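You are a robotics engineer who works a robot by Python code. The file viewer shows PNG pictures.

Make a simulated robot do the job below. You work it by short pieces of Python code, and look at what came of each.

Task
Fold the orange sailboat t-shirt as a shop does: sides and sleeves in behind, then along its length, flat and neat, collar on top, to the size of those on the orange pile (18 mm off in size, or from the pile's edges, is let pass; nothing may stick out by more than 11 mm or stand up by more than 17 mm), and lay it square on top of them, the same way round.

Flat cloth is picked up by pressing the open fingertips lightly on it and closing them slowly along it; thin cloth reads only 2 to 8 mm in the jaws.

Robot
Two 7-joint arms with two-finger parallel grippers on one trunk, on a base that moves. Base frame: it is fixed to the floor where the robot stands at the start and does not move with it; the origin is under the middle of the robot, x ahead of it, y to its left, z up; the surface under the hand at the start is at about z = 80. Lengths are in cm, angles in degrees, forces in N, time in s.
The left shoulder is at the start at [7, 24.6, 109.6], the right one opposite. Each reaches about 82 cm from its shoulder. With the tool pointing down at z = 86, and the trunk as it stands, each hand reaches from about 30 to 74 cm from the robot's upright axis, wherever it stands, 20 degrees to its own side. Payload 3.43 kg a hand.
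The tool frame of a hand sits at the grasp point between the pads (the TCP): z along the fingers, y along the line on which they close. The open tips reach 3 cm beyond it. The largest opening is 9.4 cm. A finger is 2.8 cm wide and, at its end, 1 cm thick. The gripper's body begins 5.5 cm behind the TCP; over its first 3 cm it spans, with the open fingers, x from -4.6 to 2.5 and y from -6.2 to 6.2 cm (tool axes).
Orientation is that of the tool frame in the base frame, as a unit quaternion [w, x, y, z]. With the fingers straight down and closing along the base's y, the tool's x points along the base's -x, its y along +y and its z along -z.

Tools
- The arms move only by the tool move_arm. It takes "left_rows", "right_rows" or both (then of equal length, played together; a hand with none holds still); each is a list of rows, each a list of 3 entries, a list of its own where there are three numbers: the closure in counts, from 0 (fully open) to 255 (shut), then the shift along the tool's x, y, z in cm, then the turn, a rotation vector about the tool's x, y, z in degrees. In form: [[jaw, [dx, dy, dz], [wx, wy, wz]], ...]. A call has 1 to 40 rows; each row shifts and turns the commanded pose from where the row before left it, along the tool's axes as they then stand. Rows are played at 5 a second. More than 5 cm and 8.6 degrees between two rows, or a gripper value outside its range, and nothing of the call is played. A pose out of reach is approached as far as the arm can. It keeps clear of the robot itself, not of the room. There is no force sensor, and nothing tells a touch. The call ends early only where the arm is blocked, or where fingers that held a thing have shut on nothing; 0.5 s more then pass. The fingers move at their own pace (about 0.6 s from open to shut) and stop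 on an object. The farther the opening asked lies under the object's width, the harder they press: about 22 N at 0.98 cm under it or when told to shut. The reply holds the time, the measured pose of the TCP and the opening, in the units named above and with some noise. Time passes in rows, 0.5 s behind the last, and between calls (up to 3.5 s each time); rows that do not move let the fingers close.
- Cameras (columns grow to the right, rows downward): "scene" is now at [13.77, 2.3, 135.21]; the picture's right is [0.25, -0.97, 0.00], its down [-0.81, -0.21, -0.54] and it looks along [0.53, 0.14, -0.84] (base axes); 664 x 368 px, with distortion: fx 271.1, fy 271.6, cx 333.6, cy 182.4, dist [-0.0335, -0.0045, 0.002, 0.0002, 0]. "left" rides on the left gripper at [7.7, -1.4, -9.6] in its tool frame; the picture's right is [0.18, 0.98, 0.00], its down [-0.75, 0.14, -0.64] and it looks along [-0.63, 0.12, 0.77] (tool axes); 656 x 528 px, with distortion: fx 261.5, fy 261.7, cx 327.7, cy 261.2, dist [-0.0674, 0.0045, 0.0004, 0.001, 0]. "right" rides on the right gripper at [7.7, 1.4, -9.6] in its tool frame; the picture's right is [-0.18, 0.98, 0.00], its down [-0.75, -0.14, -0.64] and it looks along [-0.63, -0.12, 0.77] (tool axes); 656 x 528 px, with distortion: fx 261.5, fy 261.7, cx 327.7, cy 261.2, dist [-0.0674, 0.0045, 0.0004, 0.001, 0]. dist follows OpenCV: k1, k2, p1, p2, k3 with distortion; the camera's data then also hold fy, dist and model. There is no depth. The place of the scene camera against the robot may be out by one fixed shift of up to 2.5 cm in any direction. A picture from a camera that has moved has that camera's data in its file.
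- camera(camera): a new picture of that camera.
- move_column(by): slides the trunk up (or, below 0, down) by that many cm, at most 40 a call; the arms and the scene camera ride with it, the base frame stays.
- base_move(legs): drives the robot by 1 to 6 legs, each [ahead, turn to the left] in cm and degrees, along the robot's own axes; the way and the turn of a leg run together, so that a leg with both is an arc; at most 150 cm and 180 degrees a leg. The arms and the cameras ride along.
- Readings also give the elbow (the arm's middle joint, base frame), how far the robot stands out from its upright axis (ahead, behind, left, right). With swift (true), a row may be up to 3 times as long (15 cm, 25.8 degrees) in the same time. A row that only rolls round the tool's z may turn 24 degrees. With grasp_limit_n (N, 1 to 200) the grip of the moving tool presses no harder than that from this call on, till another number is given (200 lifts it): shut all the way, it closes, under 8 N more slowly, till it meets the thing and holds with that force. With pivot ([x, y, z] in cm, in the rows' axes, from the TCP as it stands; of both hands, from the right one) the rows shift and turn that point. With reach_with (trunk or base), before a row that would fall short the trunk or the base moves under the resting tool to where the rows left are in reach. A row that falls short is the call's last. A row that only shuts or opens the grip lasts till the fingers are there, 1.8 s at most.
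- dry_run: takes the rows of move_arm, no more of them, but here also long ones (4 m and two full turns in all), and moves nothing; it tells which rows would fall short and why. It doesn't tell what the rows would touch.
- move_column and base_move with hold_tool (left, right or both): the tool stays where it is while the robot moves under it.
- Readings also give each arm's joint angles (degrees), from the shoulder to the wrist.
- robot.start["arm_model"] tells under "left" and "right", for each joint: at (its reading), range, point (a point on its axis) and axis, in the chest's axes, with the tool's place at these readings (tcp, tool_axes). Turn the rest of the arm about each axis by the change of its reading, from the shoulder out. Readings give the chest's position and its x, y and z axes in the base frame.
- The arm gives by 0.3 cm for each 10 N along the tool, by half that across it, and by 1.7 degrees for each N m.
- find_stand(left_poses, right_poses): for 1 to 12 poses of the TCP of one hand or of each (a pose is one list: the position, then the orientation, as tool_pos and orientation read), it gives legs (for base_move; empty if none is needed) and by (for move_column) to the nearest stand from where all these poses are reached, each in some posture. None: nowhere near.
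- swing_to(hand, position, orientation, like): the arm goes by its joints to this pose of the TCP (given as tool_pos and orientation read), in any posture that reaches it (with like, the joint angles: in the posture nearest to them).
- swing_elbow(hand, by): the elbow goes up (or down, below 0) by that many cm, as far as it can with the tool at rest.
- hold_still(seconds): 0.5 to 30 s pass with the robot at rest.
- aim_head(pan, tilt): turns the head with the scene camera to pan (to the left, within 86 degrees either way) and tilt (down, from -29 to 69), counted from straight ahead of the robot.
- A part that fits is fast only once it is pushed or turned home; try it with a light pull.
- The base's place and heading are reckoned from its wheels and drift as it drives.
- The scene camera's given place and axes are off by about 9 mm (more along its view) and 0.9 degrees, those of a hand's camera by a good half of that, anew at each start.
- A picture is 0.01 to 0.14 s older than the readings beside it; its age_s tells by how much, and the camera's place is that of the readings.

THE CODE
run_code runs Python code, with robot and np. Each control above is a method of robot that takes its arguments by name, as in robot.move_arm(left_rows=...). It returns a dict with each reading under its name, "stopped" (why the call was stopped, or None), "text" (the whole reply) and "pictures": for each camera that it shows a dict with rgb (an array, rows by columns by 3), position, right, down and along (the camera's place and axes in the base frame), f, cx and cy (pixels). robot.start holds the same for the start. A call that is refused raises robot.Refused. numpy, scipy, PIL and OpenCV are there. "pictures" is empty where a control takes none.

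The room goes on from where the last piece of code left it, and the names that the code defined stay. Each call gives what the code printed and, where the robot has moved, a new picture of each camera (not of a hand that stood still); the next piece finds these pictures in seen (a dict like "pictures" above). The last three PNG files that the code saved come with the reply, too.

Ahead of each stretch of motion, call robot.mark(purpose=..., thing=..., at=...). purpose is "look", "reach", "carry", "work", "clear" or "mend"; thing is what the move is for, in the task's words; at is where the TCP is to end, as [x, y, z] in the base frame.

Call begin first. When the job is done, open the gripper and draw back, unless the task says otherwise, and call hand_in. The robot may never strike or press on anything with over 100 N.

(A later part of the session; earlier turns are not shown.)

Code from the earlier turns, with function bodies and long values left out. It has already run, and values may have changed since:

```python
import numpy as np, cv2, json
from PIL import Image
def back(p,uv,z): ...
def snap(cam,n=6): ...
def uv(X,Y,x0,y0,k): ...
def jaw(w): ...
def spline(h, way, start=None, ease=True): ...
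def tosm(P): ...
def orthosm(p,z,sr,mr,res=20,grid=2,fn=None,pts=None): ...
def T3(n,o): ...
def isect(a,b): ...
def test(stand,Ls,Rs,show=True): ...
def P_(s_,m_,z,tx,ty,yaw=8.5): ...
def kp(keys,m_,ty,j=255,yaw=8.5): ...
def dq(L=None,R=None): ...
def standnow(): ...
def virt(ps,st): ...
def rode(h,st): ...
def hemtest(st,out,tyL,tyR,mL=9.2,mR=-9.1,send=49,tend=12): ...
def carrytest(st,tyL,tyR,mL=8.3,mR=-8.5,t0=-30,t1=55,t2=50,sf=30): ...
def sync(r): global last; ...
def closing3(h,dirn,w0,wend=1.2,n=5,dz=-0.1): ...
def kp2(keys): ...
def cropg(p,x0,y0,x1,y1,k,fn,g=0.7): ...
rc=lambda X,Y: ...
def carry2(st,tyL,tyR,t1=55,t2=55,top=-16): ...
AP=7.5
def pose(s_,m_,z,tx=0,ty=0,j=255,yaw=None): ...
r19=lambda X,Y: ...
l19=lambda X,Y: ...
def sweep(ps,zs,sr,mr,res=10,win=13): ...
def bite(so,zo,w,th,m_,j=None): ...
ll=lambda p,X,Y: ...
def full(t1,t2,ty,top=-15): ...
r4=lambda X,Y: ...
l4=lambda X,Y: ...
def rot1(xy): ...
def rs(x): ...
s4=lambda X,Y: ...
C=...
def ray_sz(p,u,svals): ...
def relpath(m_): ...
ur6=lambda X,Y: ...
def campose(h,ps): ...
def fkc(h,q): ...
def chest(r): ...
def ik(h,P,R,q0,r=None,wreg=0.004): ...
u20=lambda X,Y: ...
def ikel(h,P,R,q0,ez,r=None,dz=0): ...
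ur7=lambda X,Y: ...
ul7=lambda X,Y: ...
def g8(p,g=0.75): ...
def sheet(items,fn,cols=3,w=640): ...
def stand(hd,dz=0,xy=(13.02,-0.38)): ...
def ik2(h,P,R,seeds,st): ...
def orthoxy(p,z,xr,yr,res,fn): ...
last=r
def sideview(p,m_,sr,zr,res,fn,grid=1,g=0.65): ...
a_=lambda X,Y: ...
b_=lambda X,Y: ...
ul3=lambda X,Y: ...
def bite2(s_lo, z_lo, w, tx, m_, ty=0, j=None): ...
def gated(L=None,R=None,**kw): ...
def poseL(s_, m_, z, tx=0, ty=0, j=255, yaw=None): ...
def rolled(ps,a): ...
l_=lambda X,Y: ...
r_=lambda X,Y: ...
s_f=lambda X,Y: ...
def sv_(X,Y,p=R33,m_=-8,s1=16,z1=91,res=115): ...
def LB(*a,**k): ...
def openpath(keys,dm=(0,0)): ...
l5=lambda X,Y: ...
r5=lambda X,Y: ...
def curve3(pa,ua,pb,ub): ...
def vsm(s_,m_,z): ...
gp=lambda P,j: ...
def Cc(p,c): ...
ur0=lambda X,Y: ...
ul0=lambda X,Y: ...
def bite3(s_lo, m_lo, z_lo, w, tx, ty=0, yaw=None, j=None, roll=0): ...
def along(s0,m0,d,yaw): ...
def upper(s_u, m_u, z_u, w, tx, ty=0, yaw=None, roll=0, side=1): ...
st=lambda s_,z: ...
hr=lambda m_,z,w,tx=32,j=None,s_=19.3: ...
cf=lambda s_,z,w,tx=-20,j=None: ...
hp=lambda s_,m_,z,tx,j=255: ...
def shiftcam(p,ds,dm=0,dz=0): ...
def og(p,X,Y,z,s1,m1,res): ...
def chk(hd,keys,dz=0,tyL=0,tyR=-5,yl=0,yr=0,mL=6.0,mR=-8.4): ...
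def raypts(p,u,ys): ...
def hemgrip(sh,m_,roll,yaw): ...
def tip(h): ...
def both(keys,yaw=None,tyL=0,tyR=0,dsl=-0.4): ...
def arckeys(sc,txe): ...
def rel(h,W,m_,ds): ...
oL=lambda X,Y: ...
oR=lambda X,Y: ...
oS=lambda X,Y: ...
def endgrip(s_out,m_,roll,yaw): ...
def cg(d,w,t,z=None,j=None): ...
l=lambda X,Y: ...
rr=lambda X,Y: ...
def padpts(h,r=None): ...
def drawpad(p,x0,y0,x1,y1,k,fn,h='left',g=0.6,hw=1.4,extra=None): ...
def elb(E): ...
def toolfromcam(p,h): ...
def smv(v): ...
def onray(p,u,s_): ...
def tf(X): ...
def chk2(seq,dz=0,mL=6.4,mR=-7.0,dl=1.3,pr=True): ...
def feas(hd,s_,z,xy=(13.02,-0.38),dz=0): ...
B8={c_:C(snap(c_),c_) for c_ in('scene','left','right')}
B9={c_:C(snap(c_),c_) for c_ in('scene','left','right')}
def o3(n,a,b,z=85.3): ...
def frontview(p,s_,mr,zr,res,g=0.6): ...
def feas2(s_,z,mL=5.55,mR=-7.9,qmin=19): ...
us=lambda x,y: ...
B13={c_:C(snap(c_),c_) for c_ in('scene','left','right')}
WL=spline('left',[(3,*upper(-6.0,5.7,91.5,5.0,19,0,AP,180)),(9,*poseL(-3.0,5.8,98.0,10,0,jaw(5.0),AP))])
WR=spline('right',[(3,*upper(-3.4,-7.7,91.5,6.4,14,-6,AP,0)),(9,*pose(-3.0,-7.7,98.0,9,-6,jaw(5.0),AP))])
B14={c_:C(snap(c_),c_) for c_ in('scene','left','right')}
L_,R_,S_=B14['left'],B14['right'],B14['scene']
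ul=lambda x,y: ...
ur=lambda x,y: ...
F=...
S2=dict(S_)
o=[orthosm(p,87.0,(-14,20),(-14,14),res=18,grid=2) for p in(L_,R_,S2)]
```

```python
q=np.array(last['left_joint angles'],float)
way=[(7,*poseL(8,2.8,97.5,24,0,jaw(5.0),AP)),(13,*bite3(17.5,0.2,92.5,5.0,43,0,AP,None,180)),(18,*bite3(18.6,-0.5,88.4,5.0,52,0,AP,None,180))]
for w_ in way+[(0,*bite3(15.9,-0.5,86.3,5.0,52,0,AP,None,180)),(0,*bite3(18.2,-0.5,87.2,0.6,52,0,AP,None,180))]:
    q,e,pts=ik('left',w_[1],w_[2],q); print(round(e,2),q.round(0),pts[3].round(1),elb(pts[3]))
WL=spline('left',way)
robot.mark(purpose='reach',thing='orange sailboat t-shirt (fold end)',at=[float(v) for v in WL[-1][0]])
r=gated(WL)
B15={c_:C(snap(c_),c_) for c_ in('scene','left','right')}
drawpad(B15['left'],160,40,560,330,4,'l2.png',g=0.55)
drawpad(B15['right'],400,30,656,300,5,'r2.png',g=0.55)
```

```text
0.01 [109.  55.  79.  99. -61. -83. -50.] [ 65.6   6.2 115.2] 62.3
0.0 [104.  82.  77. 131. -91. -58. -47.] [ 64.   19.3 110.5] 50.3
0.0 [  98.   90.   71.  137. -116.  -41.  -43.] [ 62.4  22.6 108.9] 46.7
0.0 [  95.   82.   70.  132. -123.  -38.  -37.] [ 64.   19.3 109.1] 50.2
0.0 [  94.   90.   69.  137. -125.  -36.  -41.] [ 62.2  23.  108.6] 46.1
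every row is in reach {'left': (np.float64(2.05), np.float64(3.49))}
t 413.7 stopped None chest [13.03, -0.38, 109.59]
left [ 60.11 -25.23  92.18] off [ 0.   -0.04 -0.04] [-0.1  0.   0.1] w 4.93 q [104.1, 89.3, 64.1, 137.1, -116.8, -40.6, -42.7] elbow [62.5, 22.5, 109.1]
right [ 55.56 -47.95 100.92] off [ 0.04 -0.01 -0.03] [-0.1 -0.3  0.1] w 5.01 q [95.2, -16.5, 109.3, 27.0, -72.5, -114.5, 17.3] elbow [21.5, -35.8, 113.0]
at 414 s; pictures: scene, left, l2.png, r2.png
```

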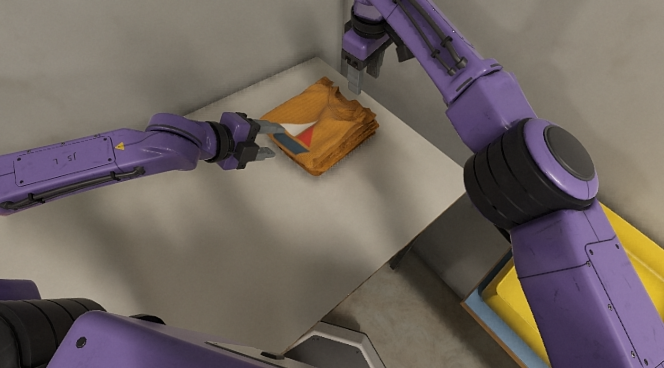

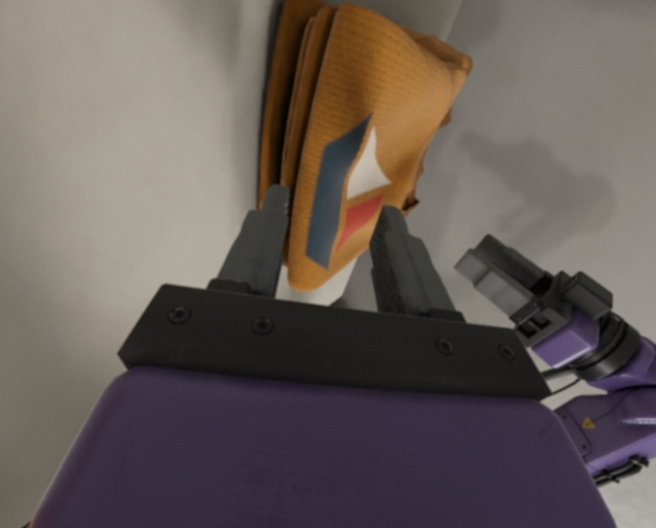

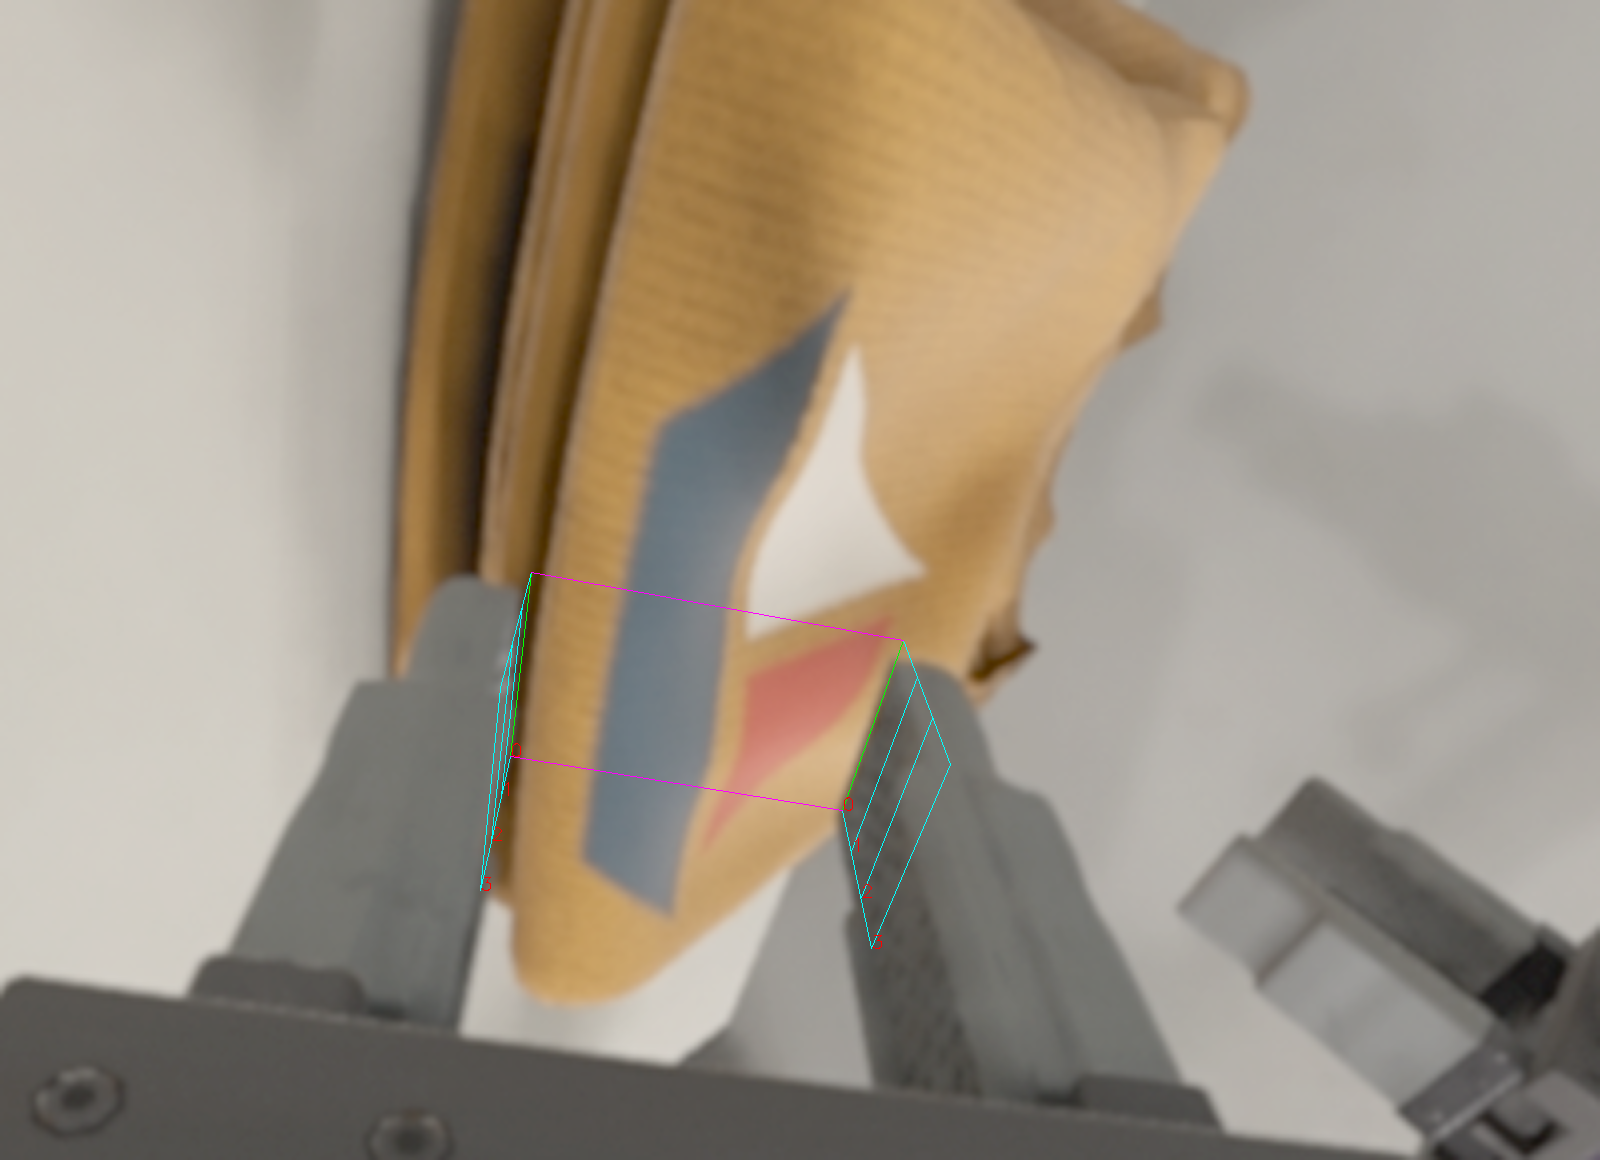

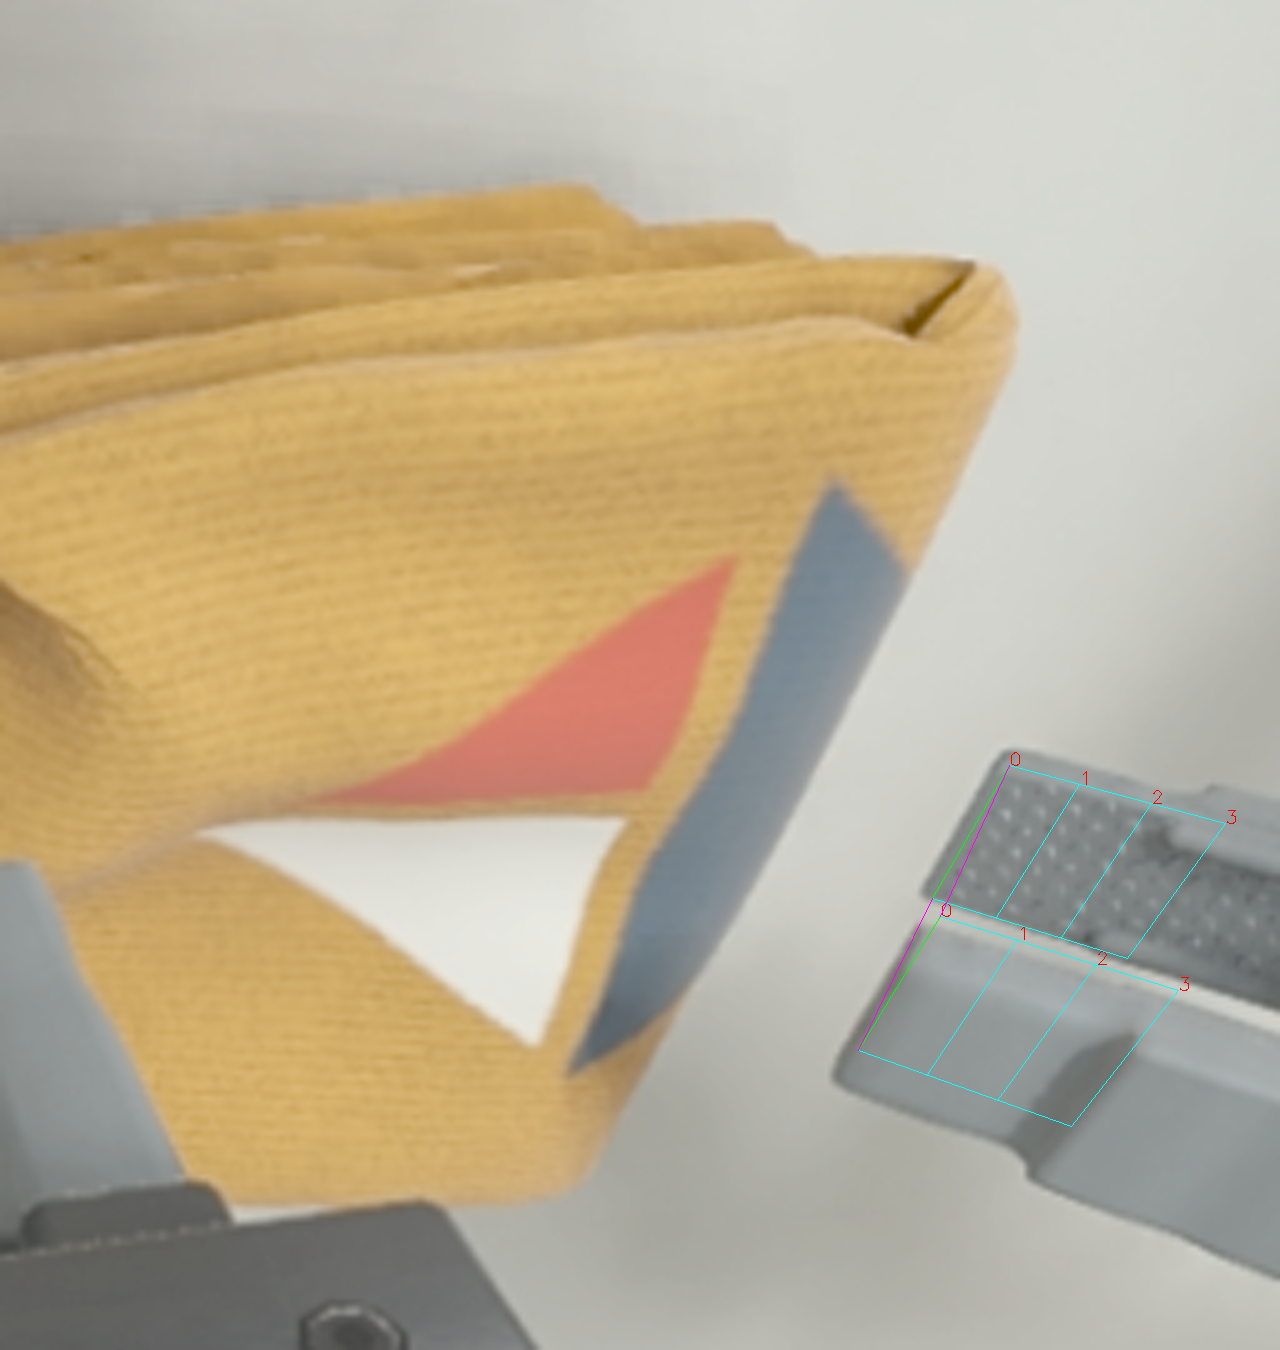

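```python
L_,R_,S_=B15['left'],B15['right'],B15['scene']
ul=lambda x,y:(L_,uv(x,y,160,40,4)); ur=lambda x,y:(R_,uv(x,y,400,30,5))
T3('hull bottom near',[ul(582,858),ur(905,572)]); T3('hull bottom far',[ul(660,425),ur(680,1005)]); T3('hull far',[ul(853,287),ur(567,1077)]); T3('hull near',[ul(672,915),ur(835,478)])
def tang(p,pix,m_):
    # line in the s-z plane at this m of the ray sheet through an outline
    out=[]
    for z in(85,86,87,88):
        X=back(p,np.array(pix),z); q=tosm(X); o=np.argsort(q[:,1]); out.append(round(float(np.polyval(np.polyfit(q[o,1],q[o,0],1),m_)),2))
    return out
print('mine, from left cam (z 85..88):',tang(L_,[ul(*x)[1] for x in[(560,470),(545,560),(530,680),(518,800)]],-0.5))
print('pile top shirt           :',tang(L_,[ul(*x)[1] for x in[(540,100),(510,300),(490,450),(480,560)]],-0.5))
print('pile lower shirt         :',tang(L_,[ul(*x)[1] for x in[(440,120),(415,300),(400,450),(393,600)]],-0.5))
print('mine, from right cam     :',tang(R_,[ur(*x)[1] for x in[(905,575),(830,720),(750,870),(680,1005)]],-0.5))
print(tosm(L_['position']),L_['position'][2])
Sx=B9['scene']; Sx=dict(Sx); Sx['cx']-=0.6; Sx['cy']+=0.7
print('pile from B8 left',tang(B8['left'],[og(B8['left'],x,y,85.3,20,14,18)[1] for x,y in[(62,160),(60,220),(60,280)]],0.5), 'lower', tang(B8['left'],[og(B8['left'],x,y,85.3,20,14,18)[1] for x,y in[(45,160),(42,220),(42,280)]],0.5))
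print('pile from B9 right',tang(B9['right'],[og(B9['right'],x-612,y,85.3,20,14,18)[1] for x,y in[(690,310),(690,350),(690,400)]],-5))
cropg(L_,240,0,480,300,5,'l2.png',0.55)
```

```text
hull bottom near [15.69 -5.37] z 87.97 err 1.6
hull bottom far [15.31  2.8 ] z 88.14 err 9.2
hull far [13.03  4.43] z 89.01 err 2.4
hull near [13.5  -7.36] z 88.9 err 2.1
mine, from left cam (z 85..88): [14.31, 15.48, 16.64, 17.81]
pile top shirt           : [16.01, 17.06, 18.11, 19.16]
pile lower shirt         : [17.84, 18.75, 19.65, 20.56]
mine, from right cam     : [17.55, 16.83, 16.11, 15.38]
[28.06867294  6.43709692] 96.77465356229229
pile from B8 left [16.46, 17.11, 17.76, 18.41] lower [17.46, 18.08, 18.7, 19.32]
pile from B9 right [15.54, 15.97, 16.4, 16.83]
at 414 s; pictures: l2.png
```

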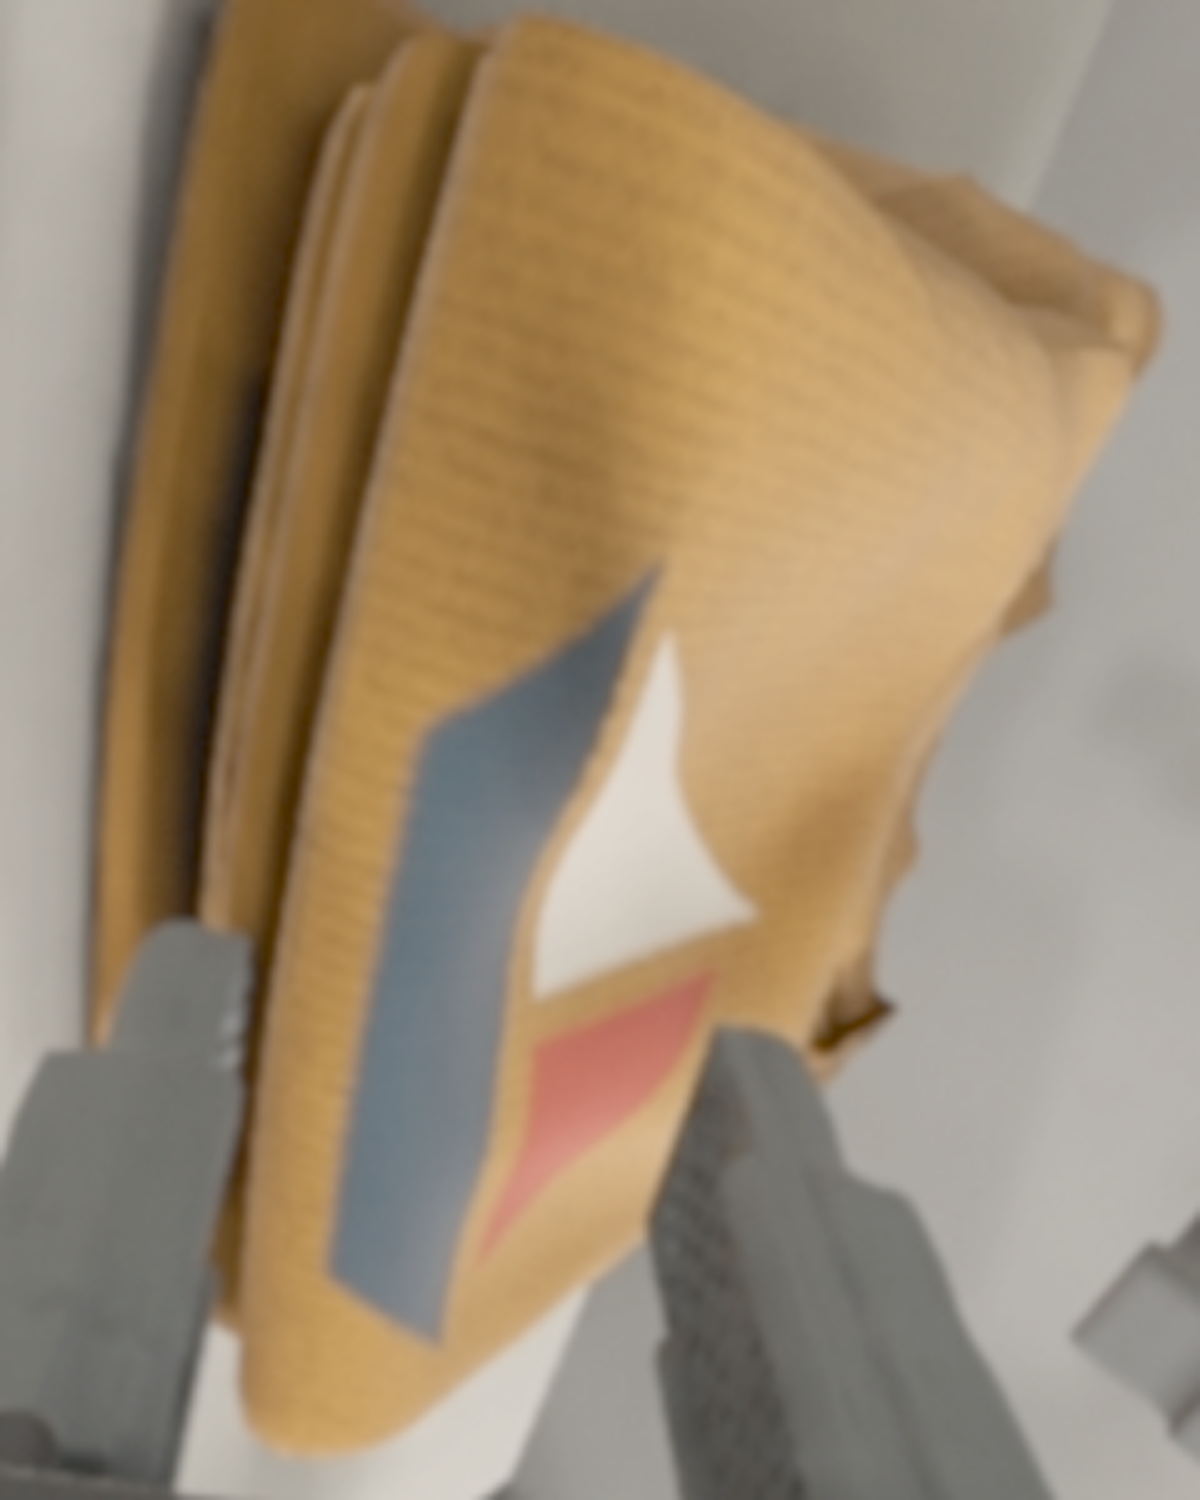

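```python
a=spline('left',[(5,*bite3(15.75,-0.5,86.0,4.6,50,0,AP,None,180))])
c1=bite3(15.7,-0.5,86.1,3.3,50,0,AP,None,180); c2=bite3(15.6,-0.5,86.3,2.1,50,0,AP,None,180); c3=bite3(15.5,-0.5,86.5,1.1,50,0,AP,None,180); c4=bite3(15.45,-0.5,86.6,0.7,50,0,AP,255,180)
robot.mark(purpose='reach',thing='orange sailboat t-shirt (fold end)',at=[float(v) for v in c4[0]])
r=gated(a+[a[-1],c1,c2,c3,c4,c4])
B16={c_:C(snap(c_),c_) for c_ in('scene','left','right')}
cropg(B16['left'],200,0,520,300,4,'l2.png',0.55)
cropg(B16['right'],256,50,656,320,4,'r2.png',0.55)
```

```text
every row is in reach {'left': (np.float64(1.14), np.float64(0.6))}
t 416.6 stopped None chest [13.01, -0.38, 109.59]
left [ 60.38 -27.08  88.94] off [ 0.02 -0.01  0.14] [-0.  -0.   0.1] w 0.7 q [101.4, 82.3, 61.8, 132.0, -123.3, -38.2, -36.9] elbow [64.0, 19.4, 109.5]
right [ 55.54 -47.95 100.92] off [ 0.02 -0.01 -0.03] [-0.1 -0.3  0.1] w 5.01 q [95.2, -16.5, 109.3, 27.0, -72.5, -114.5, 17.3] elbow [21.5, -35.8, 113.0]
at 417 s; pictures: scene, left, l2.png, r2.png
```

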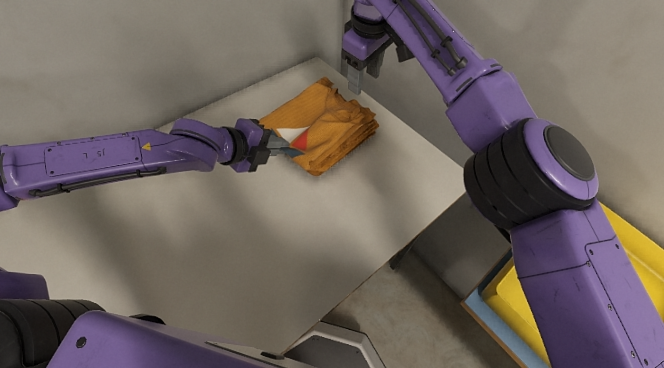

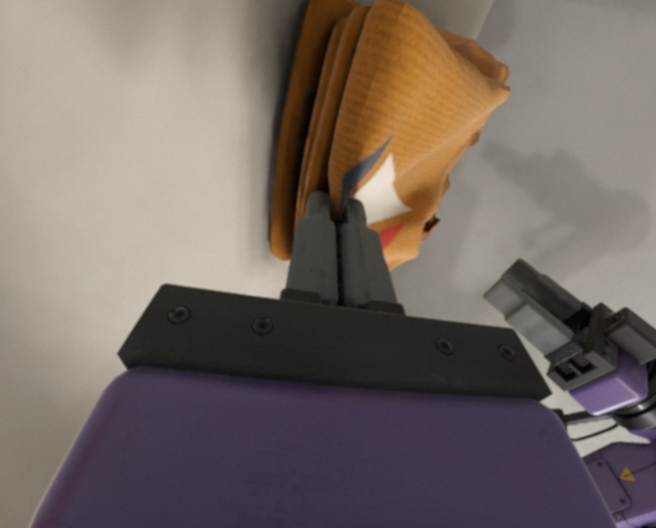

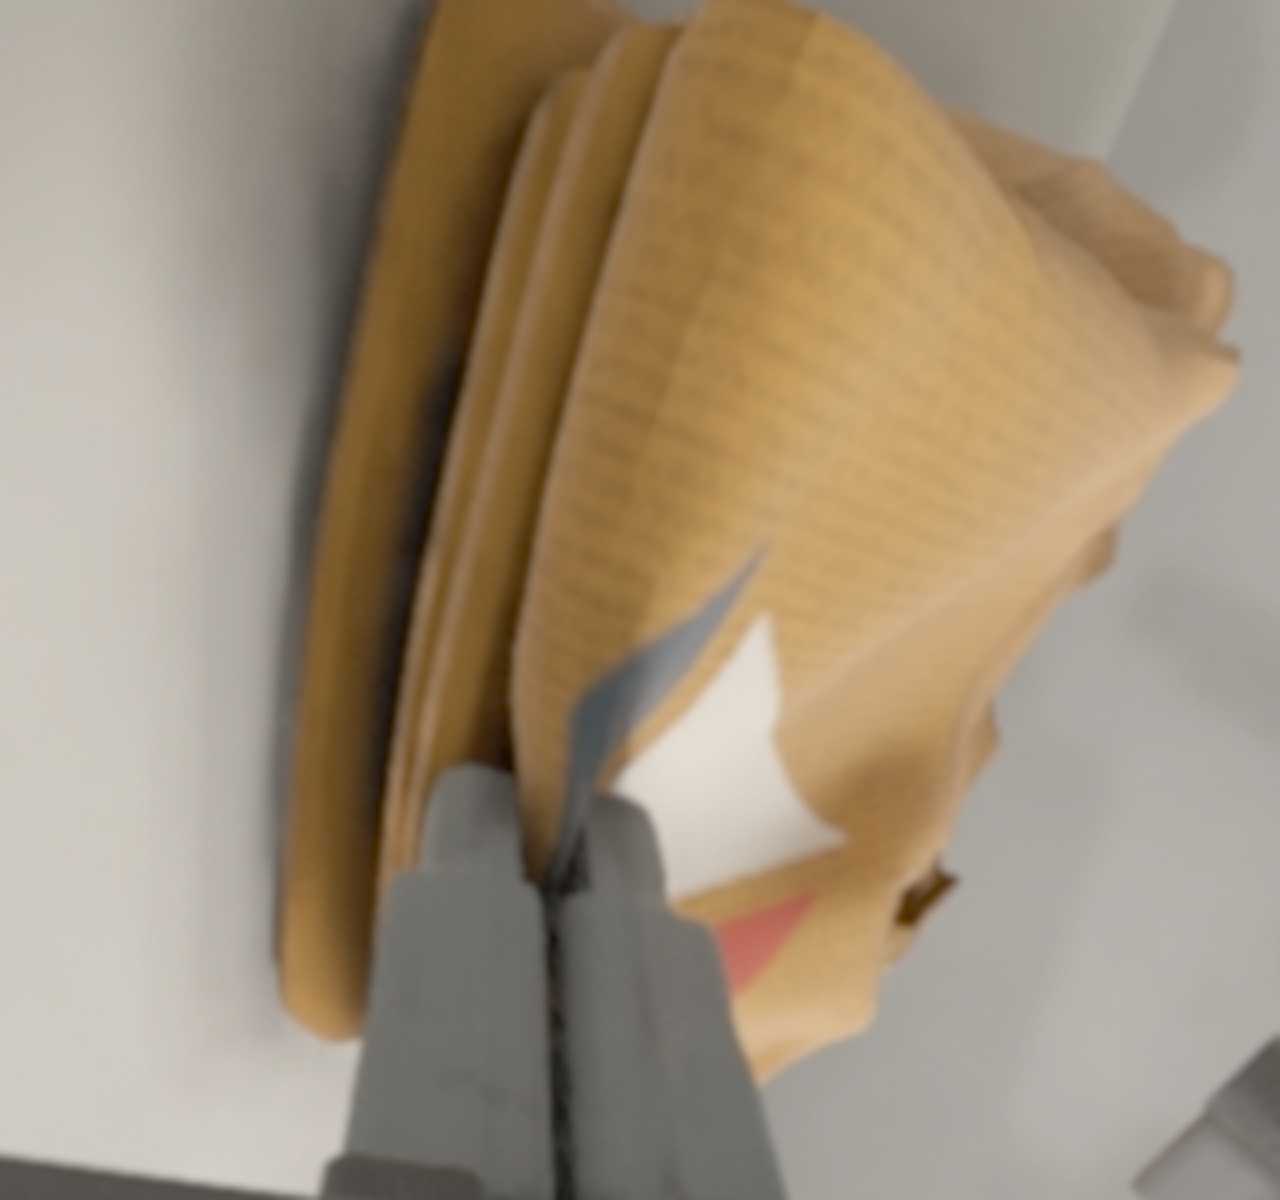

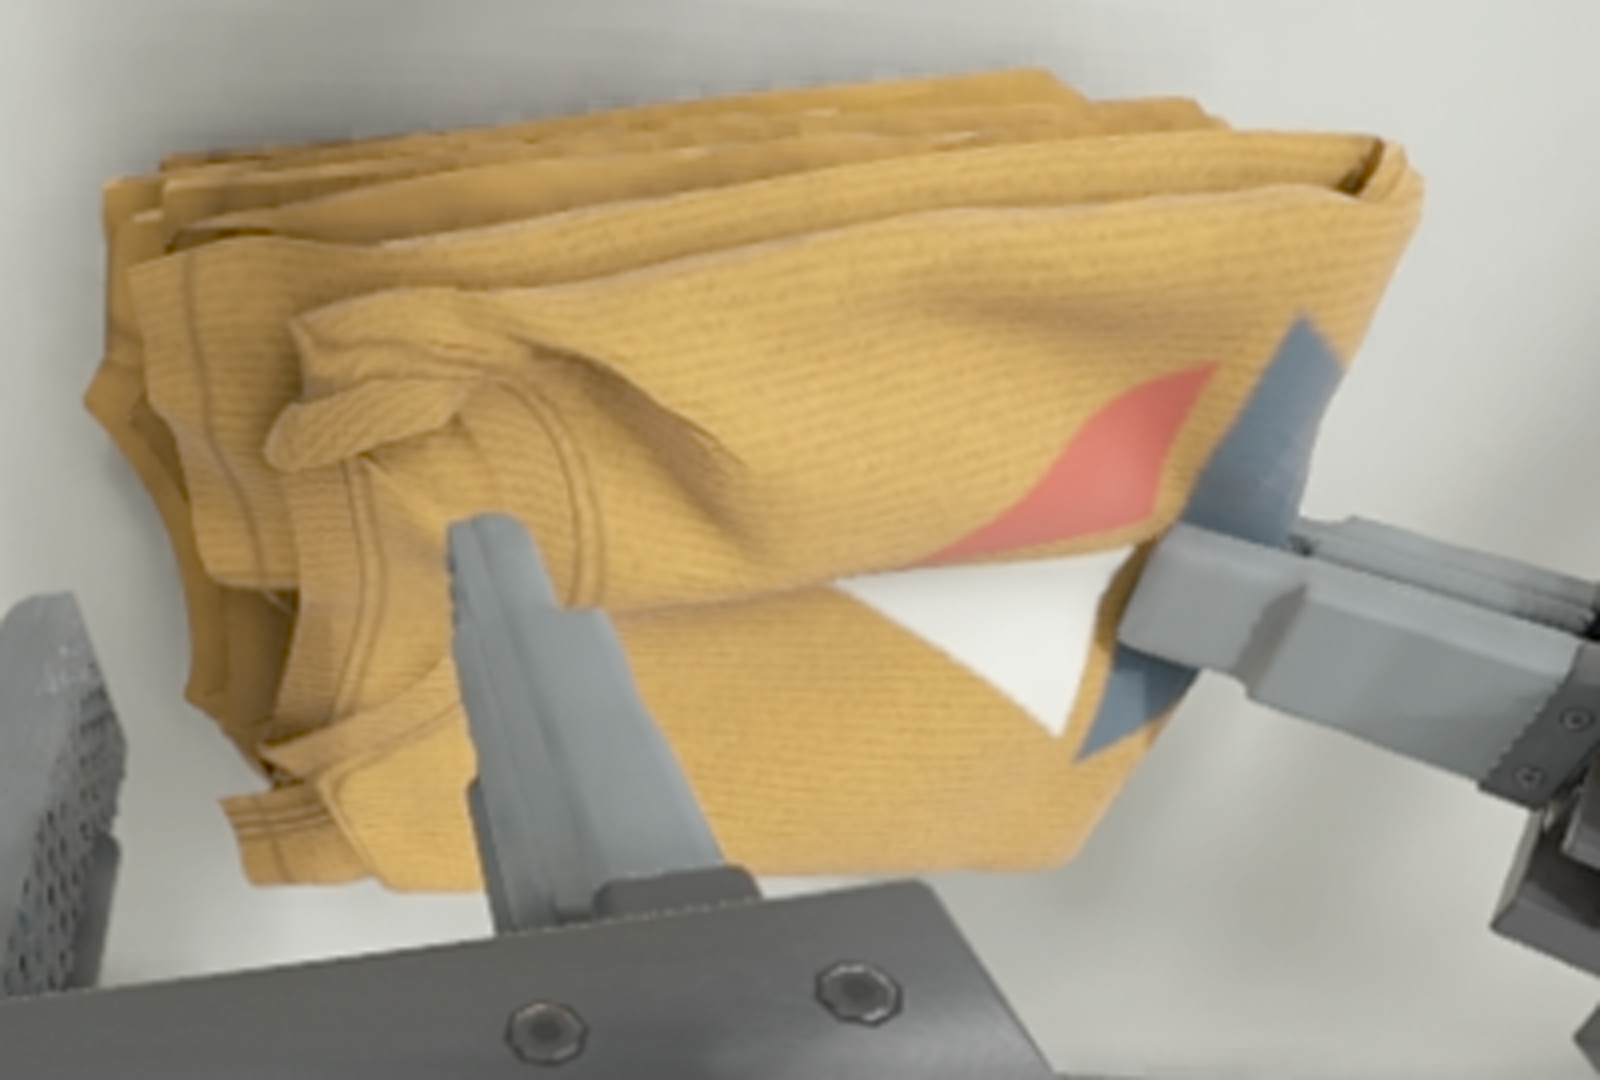

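```python
tg=bite3(18.0,-0.5,86.7,0.7,50,0,AP,255,180)
robot.mark(purpose='work',thing='orange sailboat t-shirt (draw the lower half back)',at=[float(v) for v in tg[0]])
r=gated(spline('left',[(7,*tg)]))
B17={c_:C(snap(c_),c_) for c_ in('scene','left','right')}
cropg(B17['right'],256,50,656,320,4,'r2.png',0.55)
cropg(B17['scene'],230,40,430,200,8,'s.png',0.6)
o=[orthosm(p,87.3,(-14,20),(-14,14),res=27,grid=2) for p in(B14['right'],B17['right'])]
Image.fromarray(np.hstack(o)).save('o.png')
```

```text
every row is in reach {'left': (np.float64(0.48), np.float64(0.0))}
t 418.6 stopped None chest [13.03, -0.39, 109.59]
left [ 60.07 -24.59  88.95] off [ 0.05 -0.05  0.05] [0.1 0.  0.1] w 0.67 q [101.8, 88.5, 60.9, 135.9, -121.8, -38.7, -41.2] elbow [62.7, 22.2, 108.9]
right [ 55.56 -47.95 100.92] off [ 0.04 -0.01 -0.03] [-0.1 -0.3  0.1] w 5.01 q [95.2, -16.5, 109.3, 27.0, -72.5, -114.5, 17.3] elbow [21.5, -35.8, 113.0]
at 419 s; pictures: scene, left, r2.png, s.png, o.png
```

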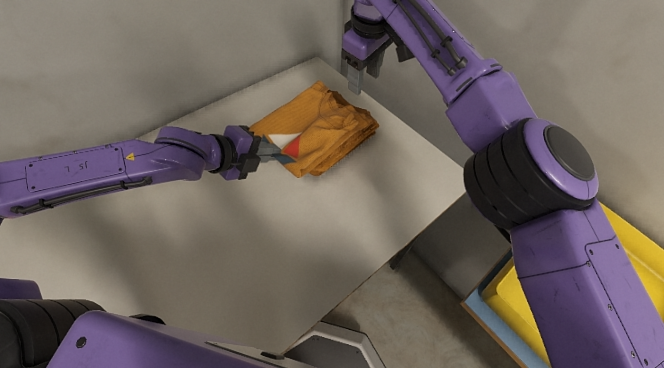

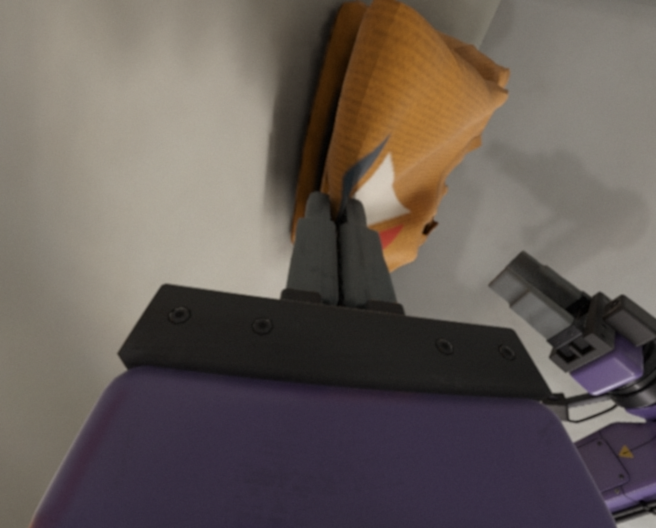

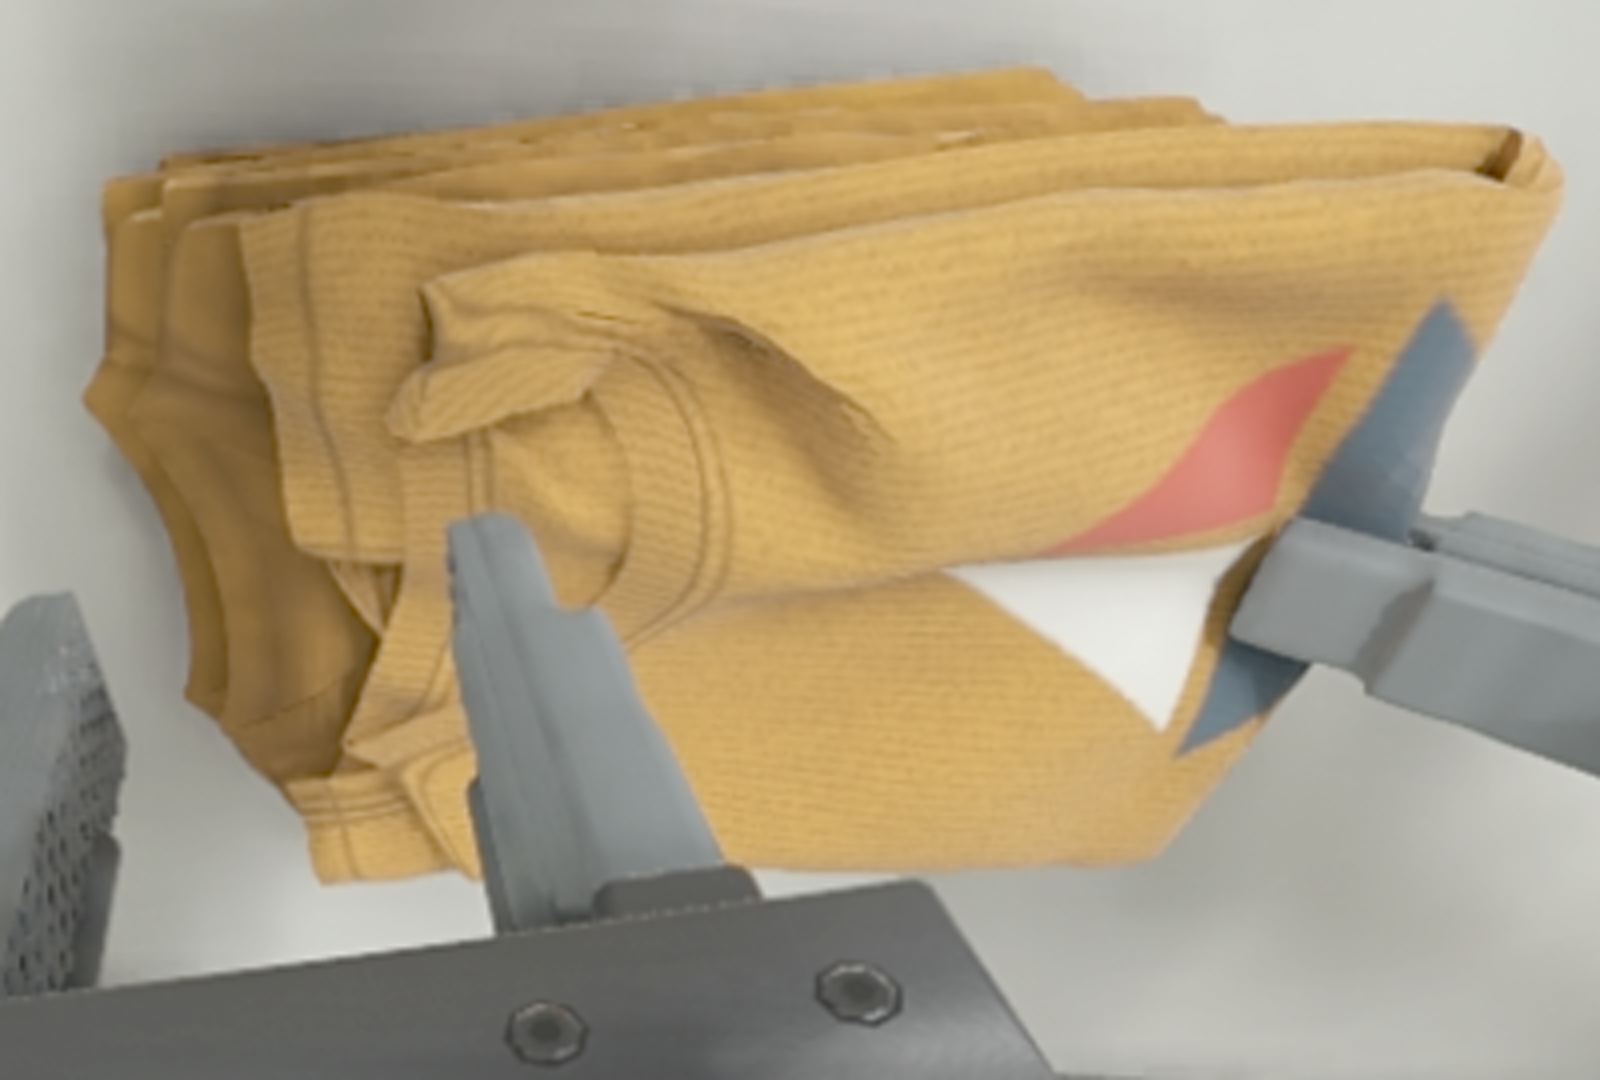

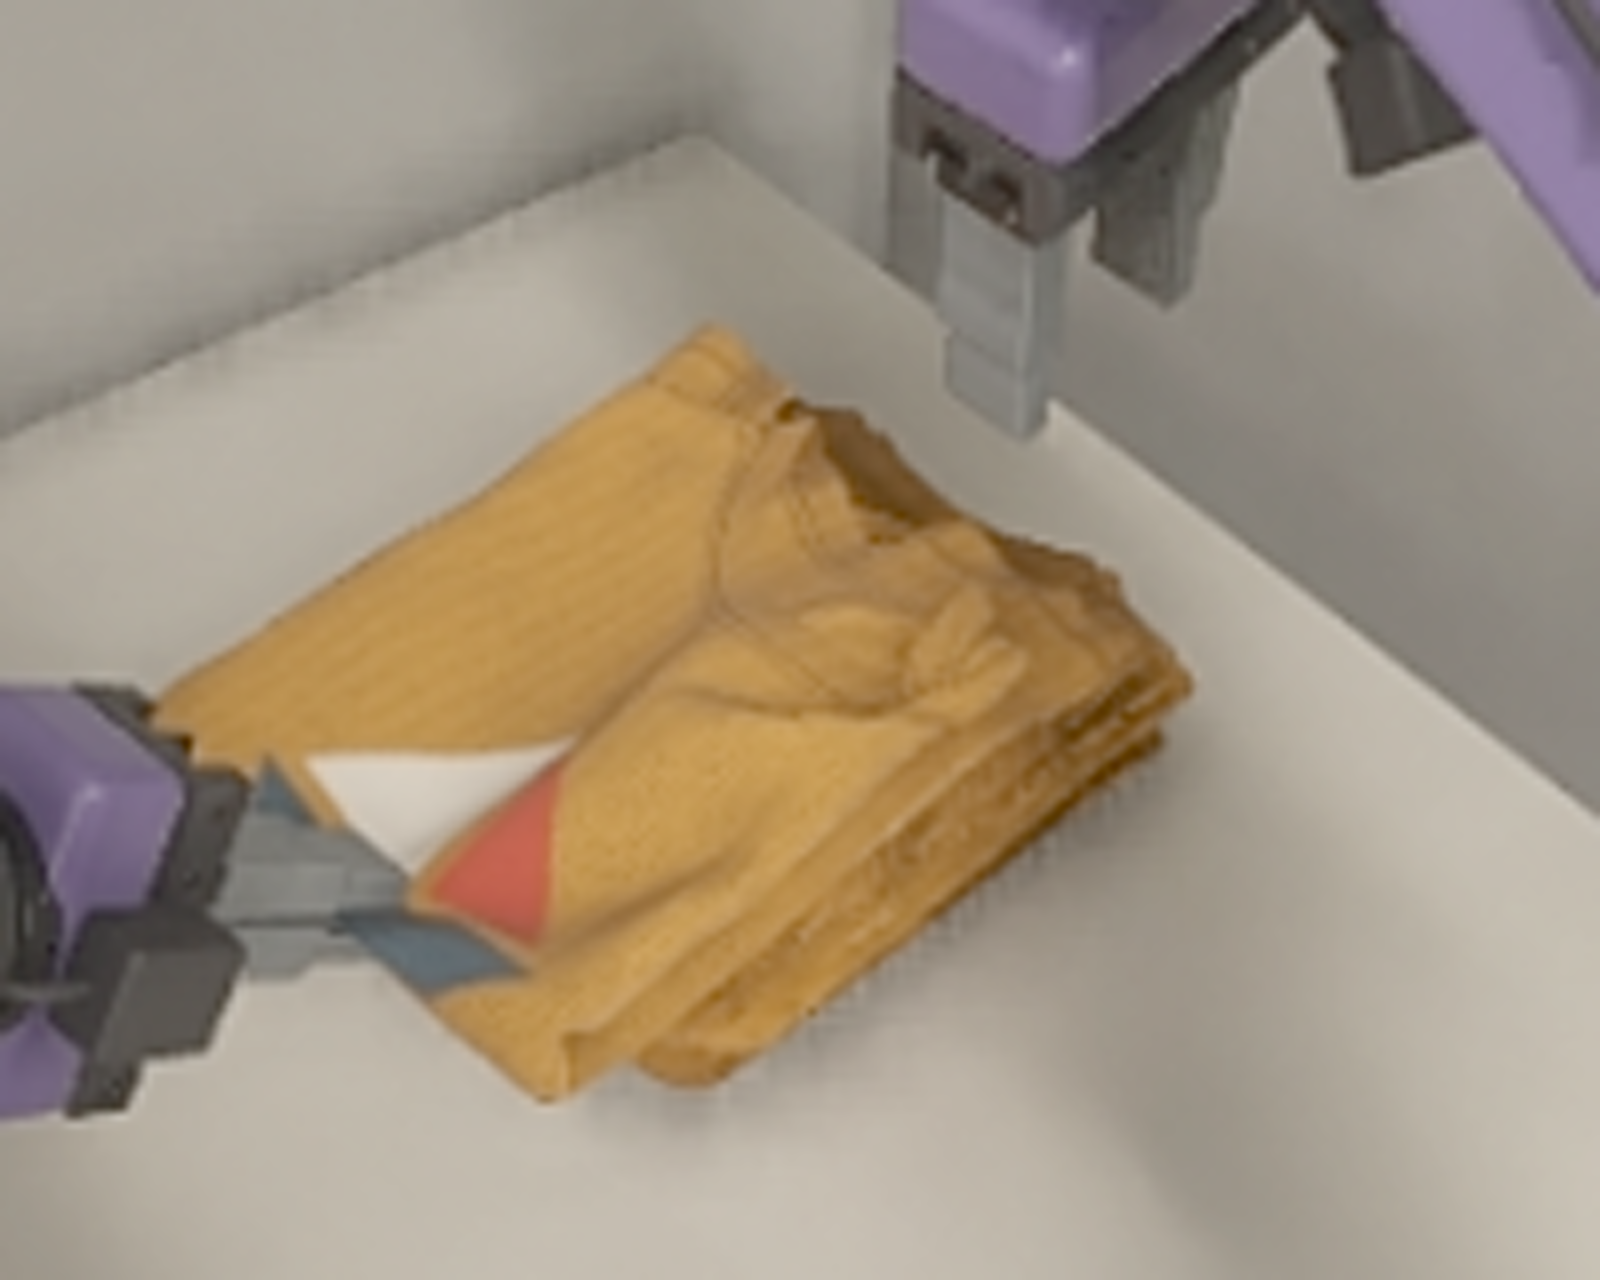

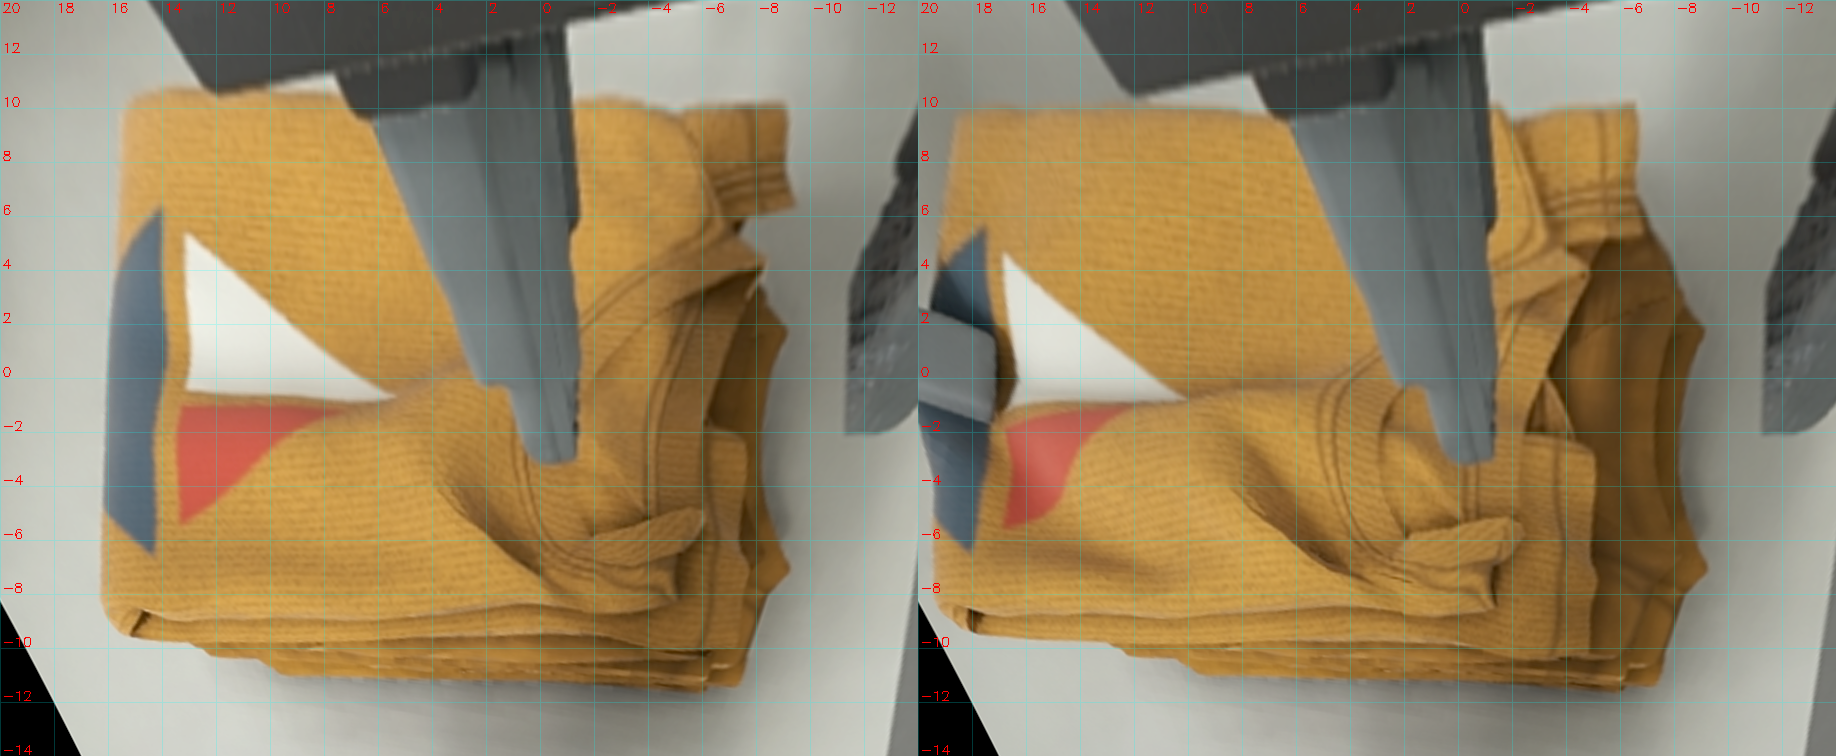

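```python
rel=[bite3(18.0,-0.5,86.3,2.2,50,0,AP,None,180),bite3(18.1,-0.5,85.7,4.0,50,0,AP,None,180),bite3(18.5,-0.5,85.3,5.4,50,0,AP,None,180),bite3(19.6,-0.5,85.5,5.6,50,0,AP,None,180)]
way=[(3,*bite3(21.6,-0.2,88.0,5.4,48,0,AP,None,180)),(7,*bite3(19.5,1.0,93.0,5.0,41,0,AP,None,180)),(14,*upper(7,5.8,95.5,4.2,25,0,AP,180)),(22,*upper(-4.8,9.0,92.0,3.6,16,0,AP,180))]
WL=rel+spline('left',way,start=rel[-1])
q=np.array(last['left_joint angles'],float)
for w_ in way+[(0,*upper(-5.5,9.3,86.85,3.6,17,0,AP,180))]:
    q,e,pts=ik('left',w_[1],w_[2],q); print(round(e,2),q.round(0),pts[3].round(1))
robot.mark(purpose='reach',thing='orange sailboat t-shirt (far hem corner)',at=[float(v) for v in WL[-1][0]])
r=gated(WL)
B18={c_:C(snap(c_),c_) for c_ in('scene','left','right')}
cropg(B18['left'],60,60,460,330,4,'l2.png',0.55)
cropg(B18['right'],256,50,656,320,4,'r2.png',0.55)
```

```text
0.0 [ 105.   95.   65.  140. -107.  -46.  -50.] [ 61.1  24.7 108.5]
0.0 [112.  86.  71. 132. -86. -61. -50.] [ 63.3  20.9 110.5]
0.0 [109.  50.  75.  90. -61. -77. -58.] [ 65.3   4.2 115.6]
0.12 [ 95.   6.  84.  15. -50. -93. -82.] [ 54.2 -15.2 111.6]
0.35 [ 90.   4.  83.  11. -52. -86. -88.] [ 53.4 -15.8 109. ]
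every row is in reach {'left': (np.float64(2.55), np.float64(2.47))}
t 424.5 stopped None chest [13.06, -0.36, 109.67]
left [ 72.75 -48.72  95.34] off [-0.06  0.14 -0.04] [ 0.1  0.1 -0.1] w 3.61 q [94.6, 2.9, 77.4, 8.7, -42.9, -93.4, -85.2] elbow [52.79, -16.1, 111.4]
right [ 55.59 -47.93 100.91] off [ 0.07  0.01 -0.04] [-0.1 -0.2  0.1] w 5.01 q [95.1, -16.4, 109.3, 27.1, -72.5, -114.4, 17.3] elbow [21.5, -35.9, 113.1]
at 424 s; pictures: scene, left, l2.png, r2.png
```

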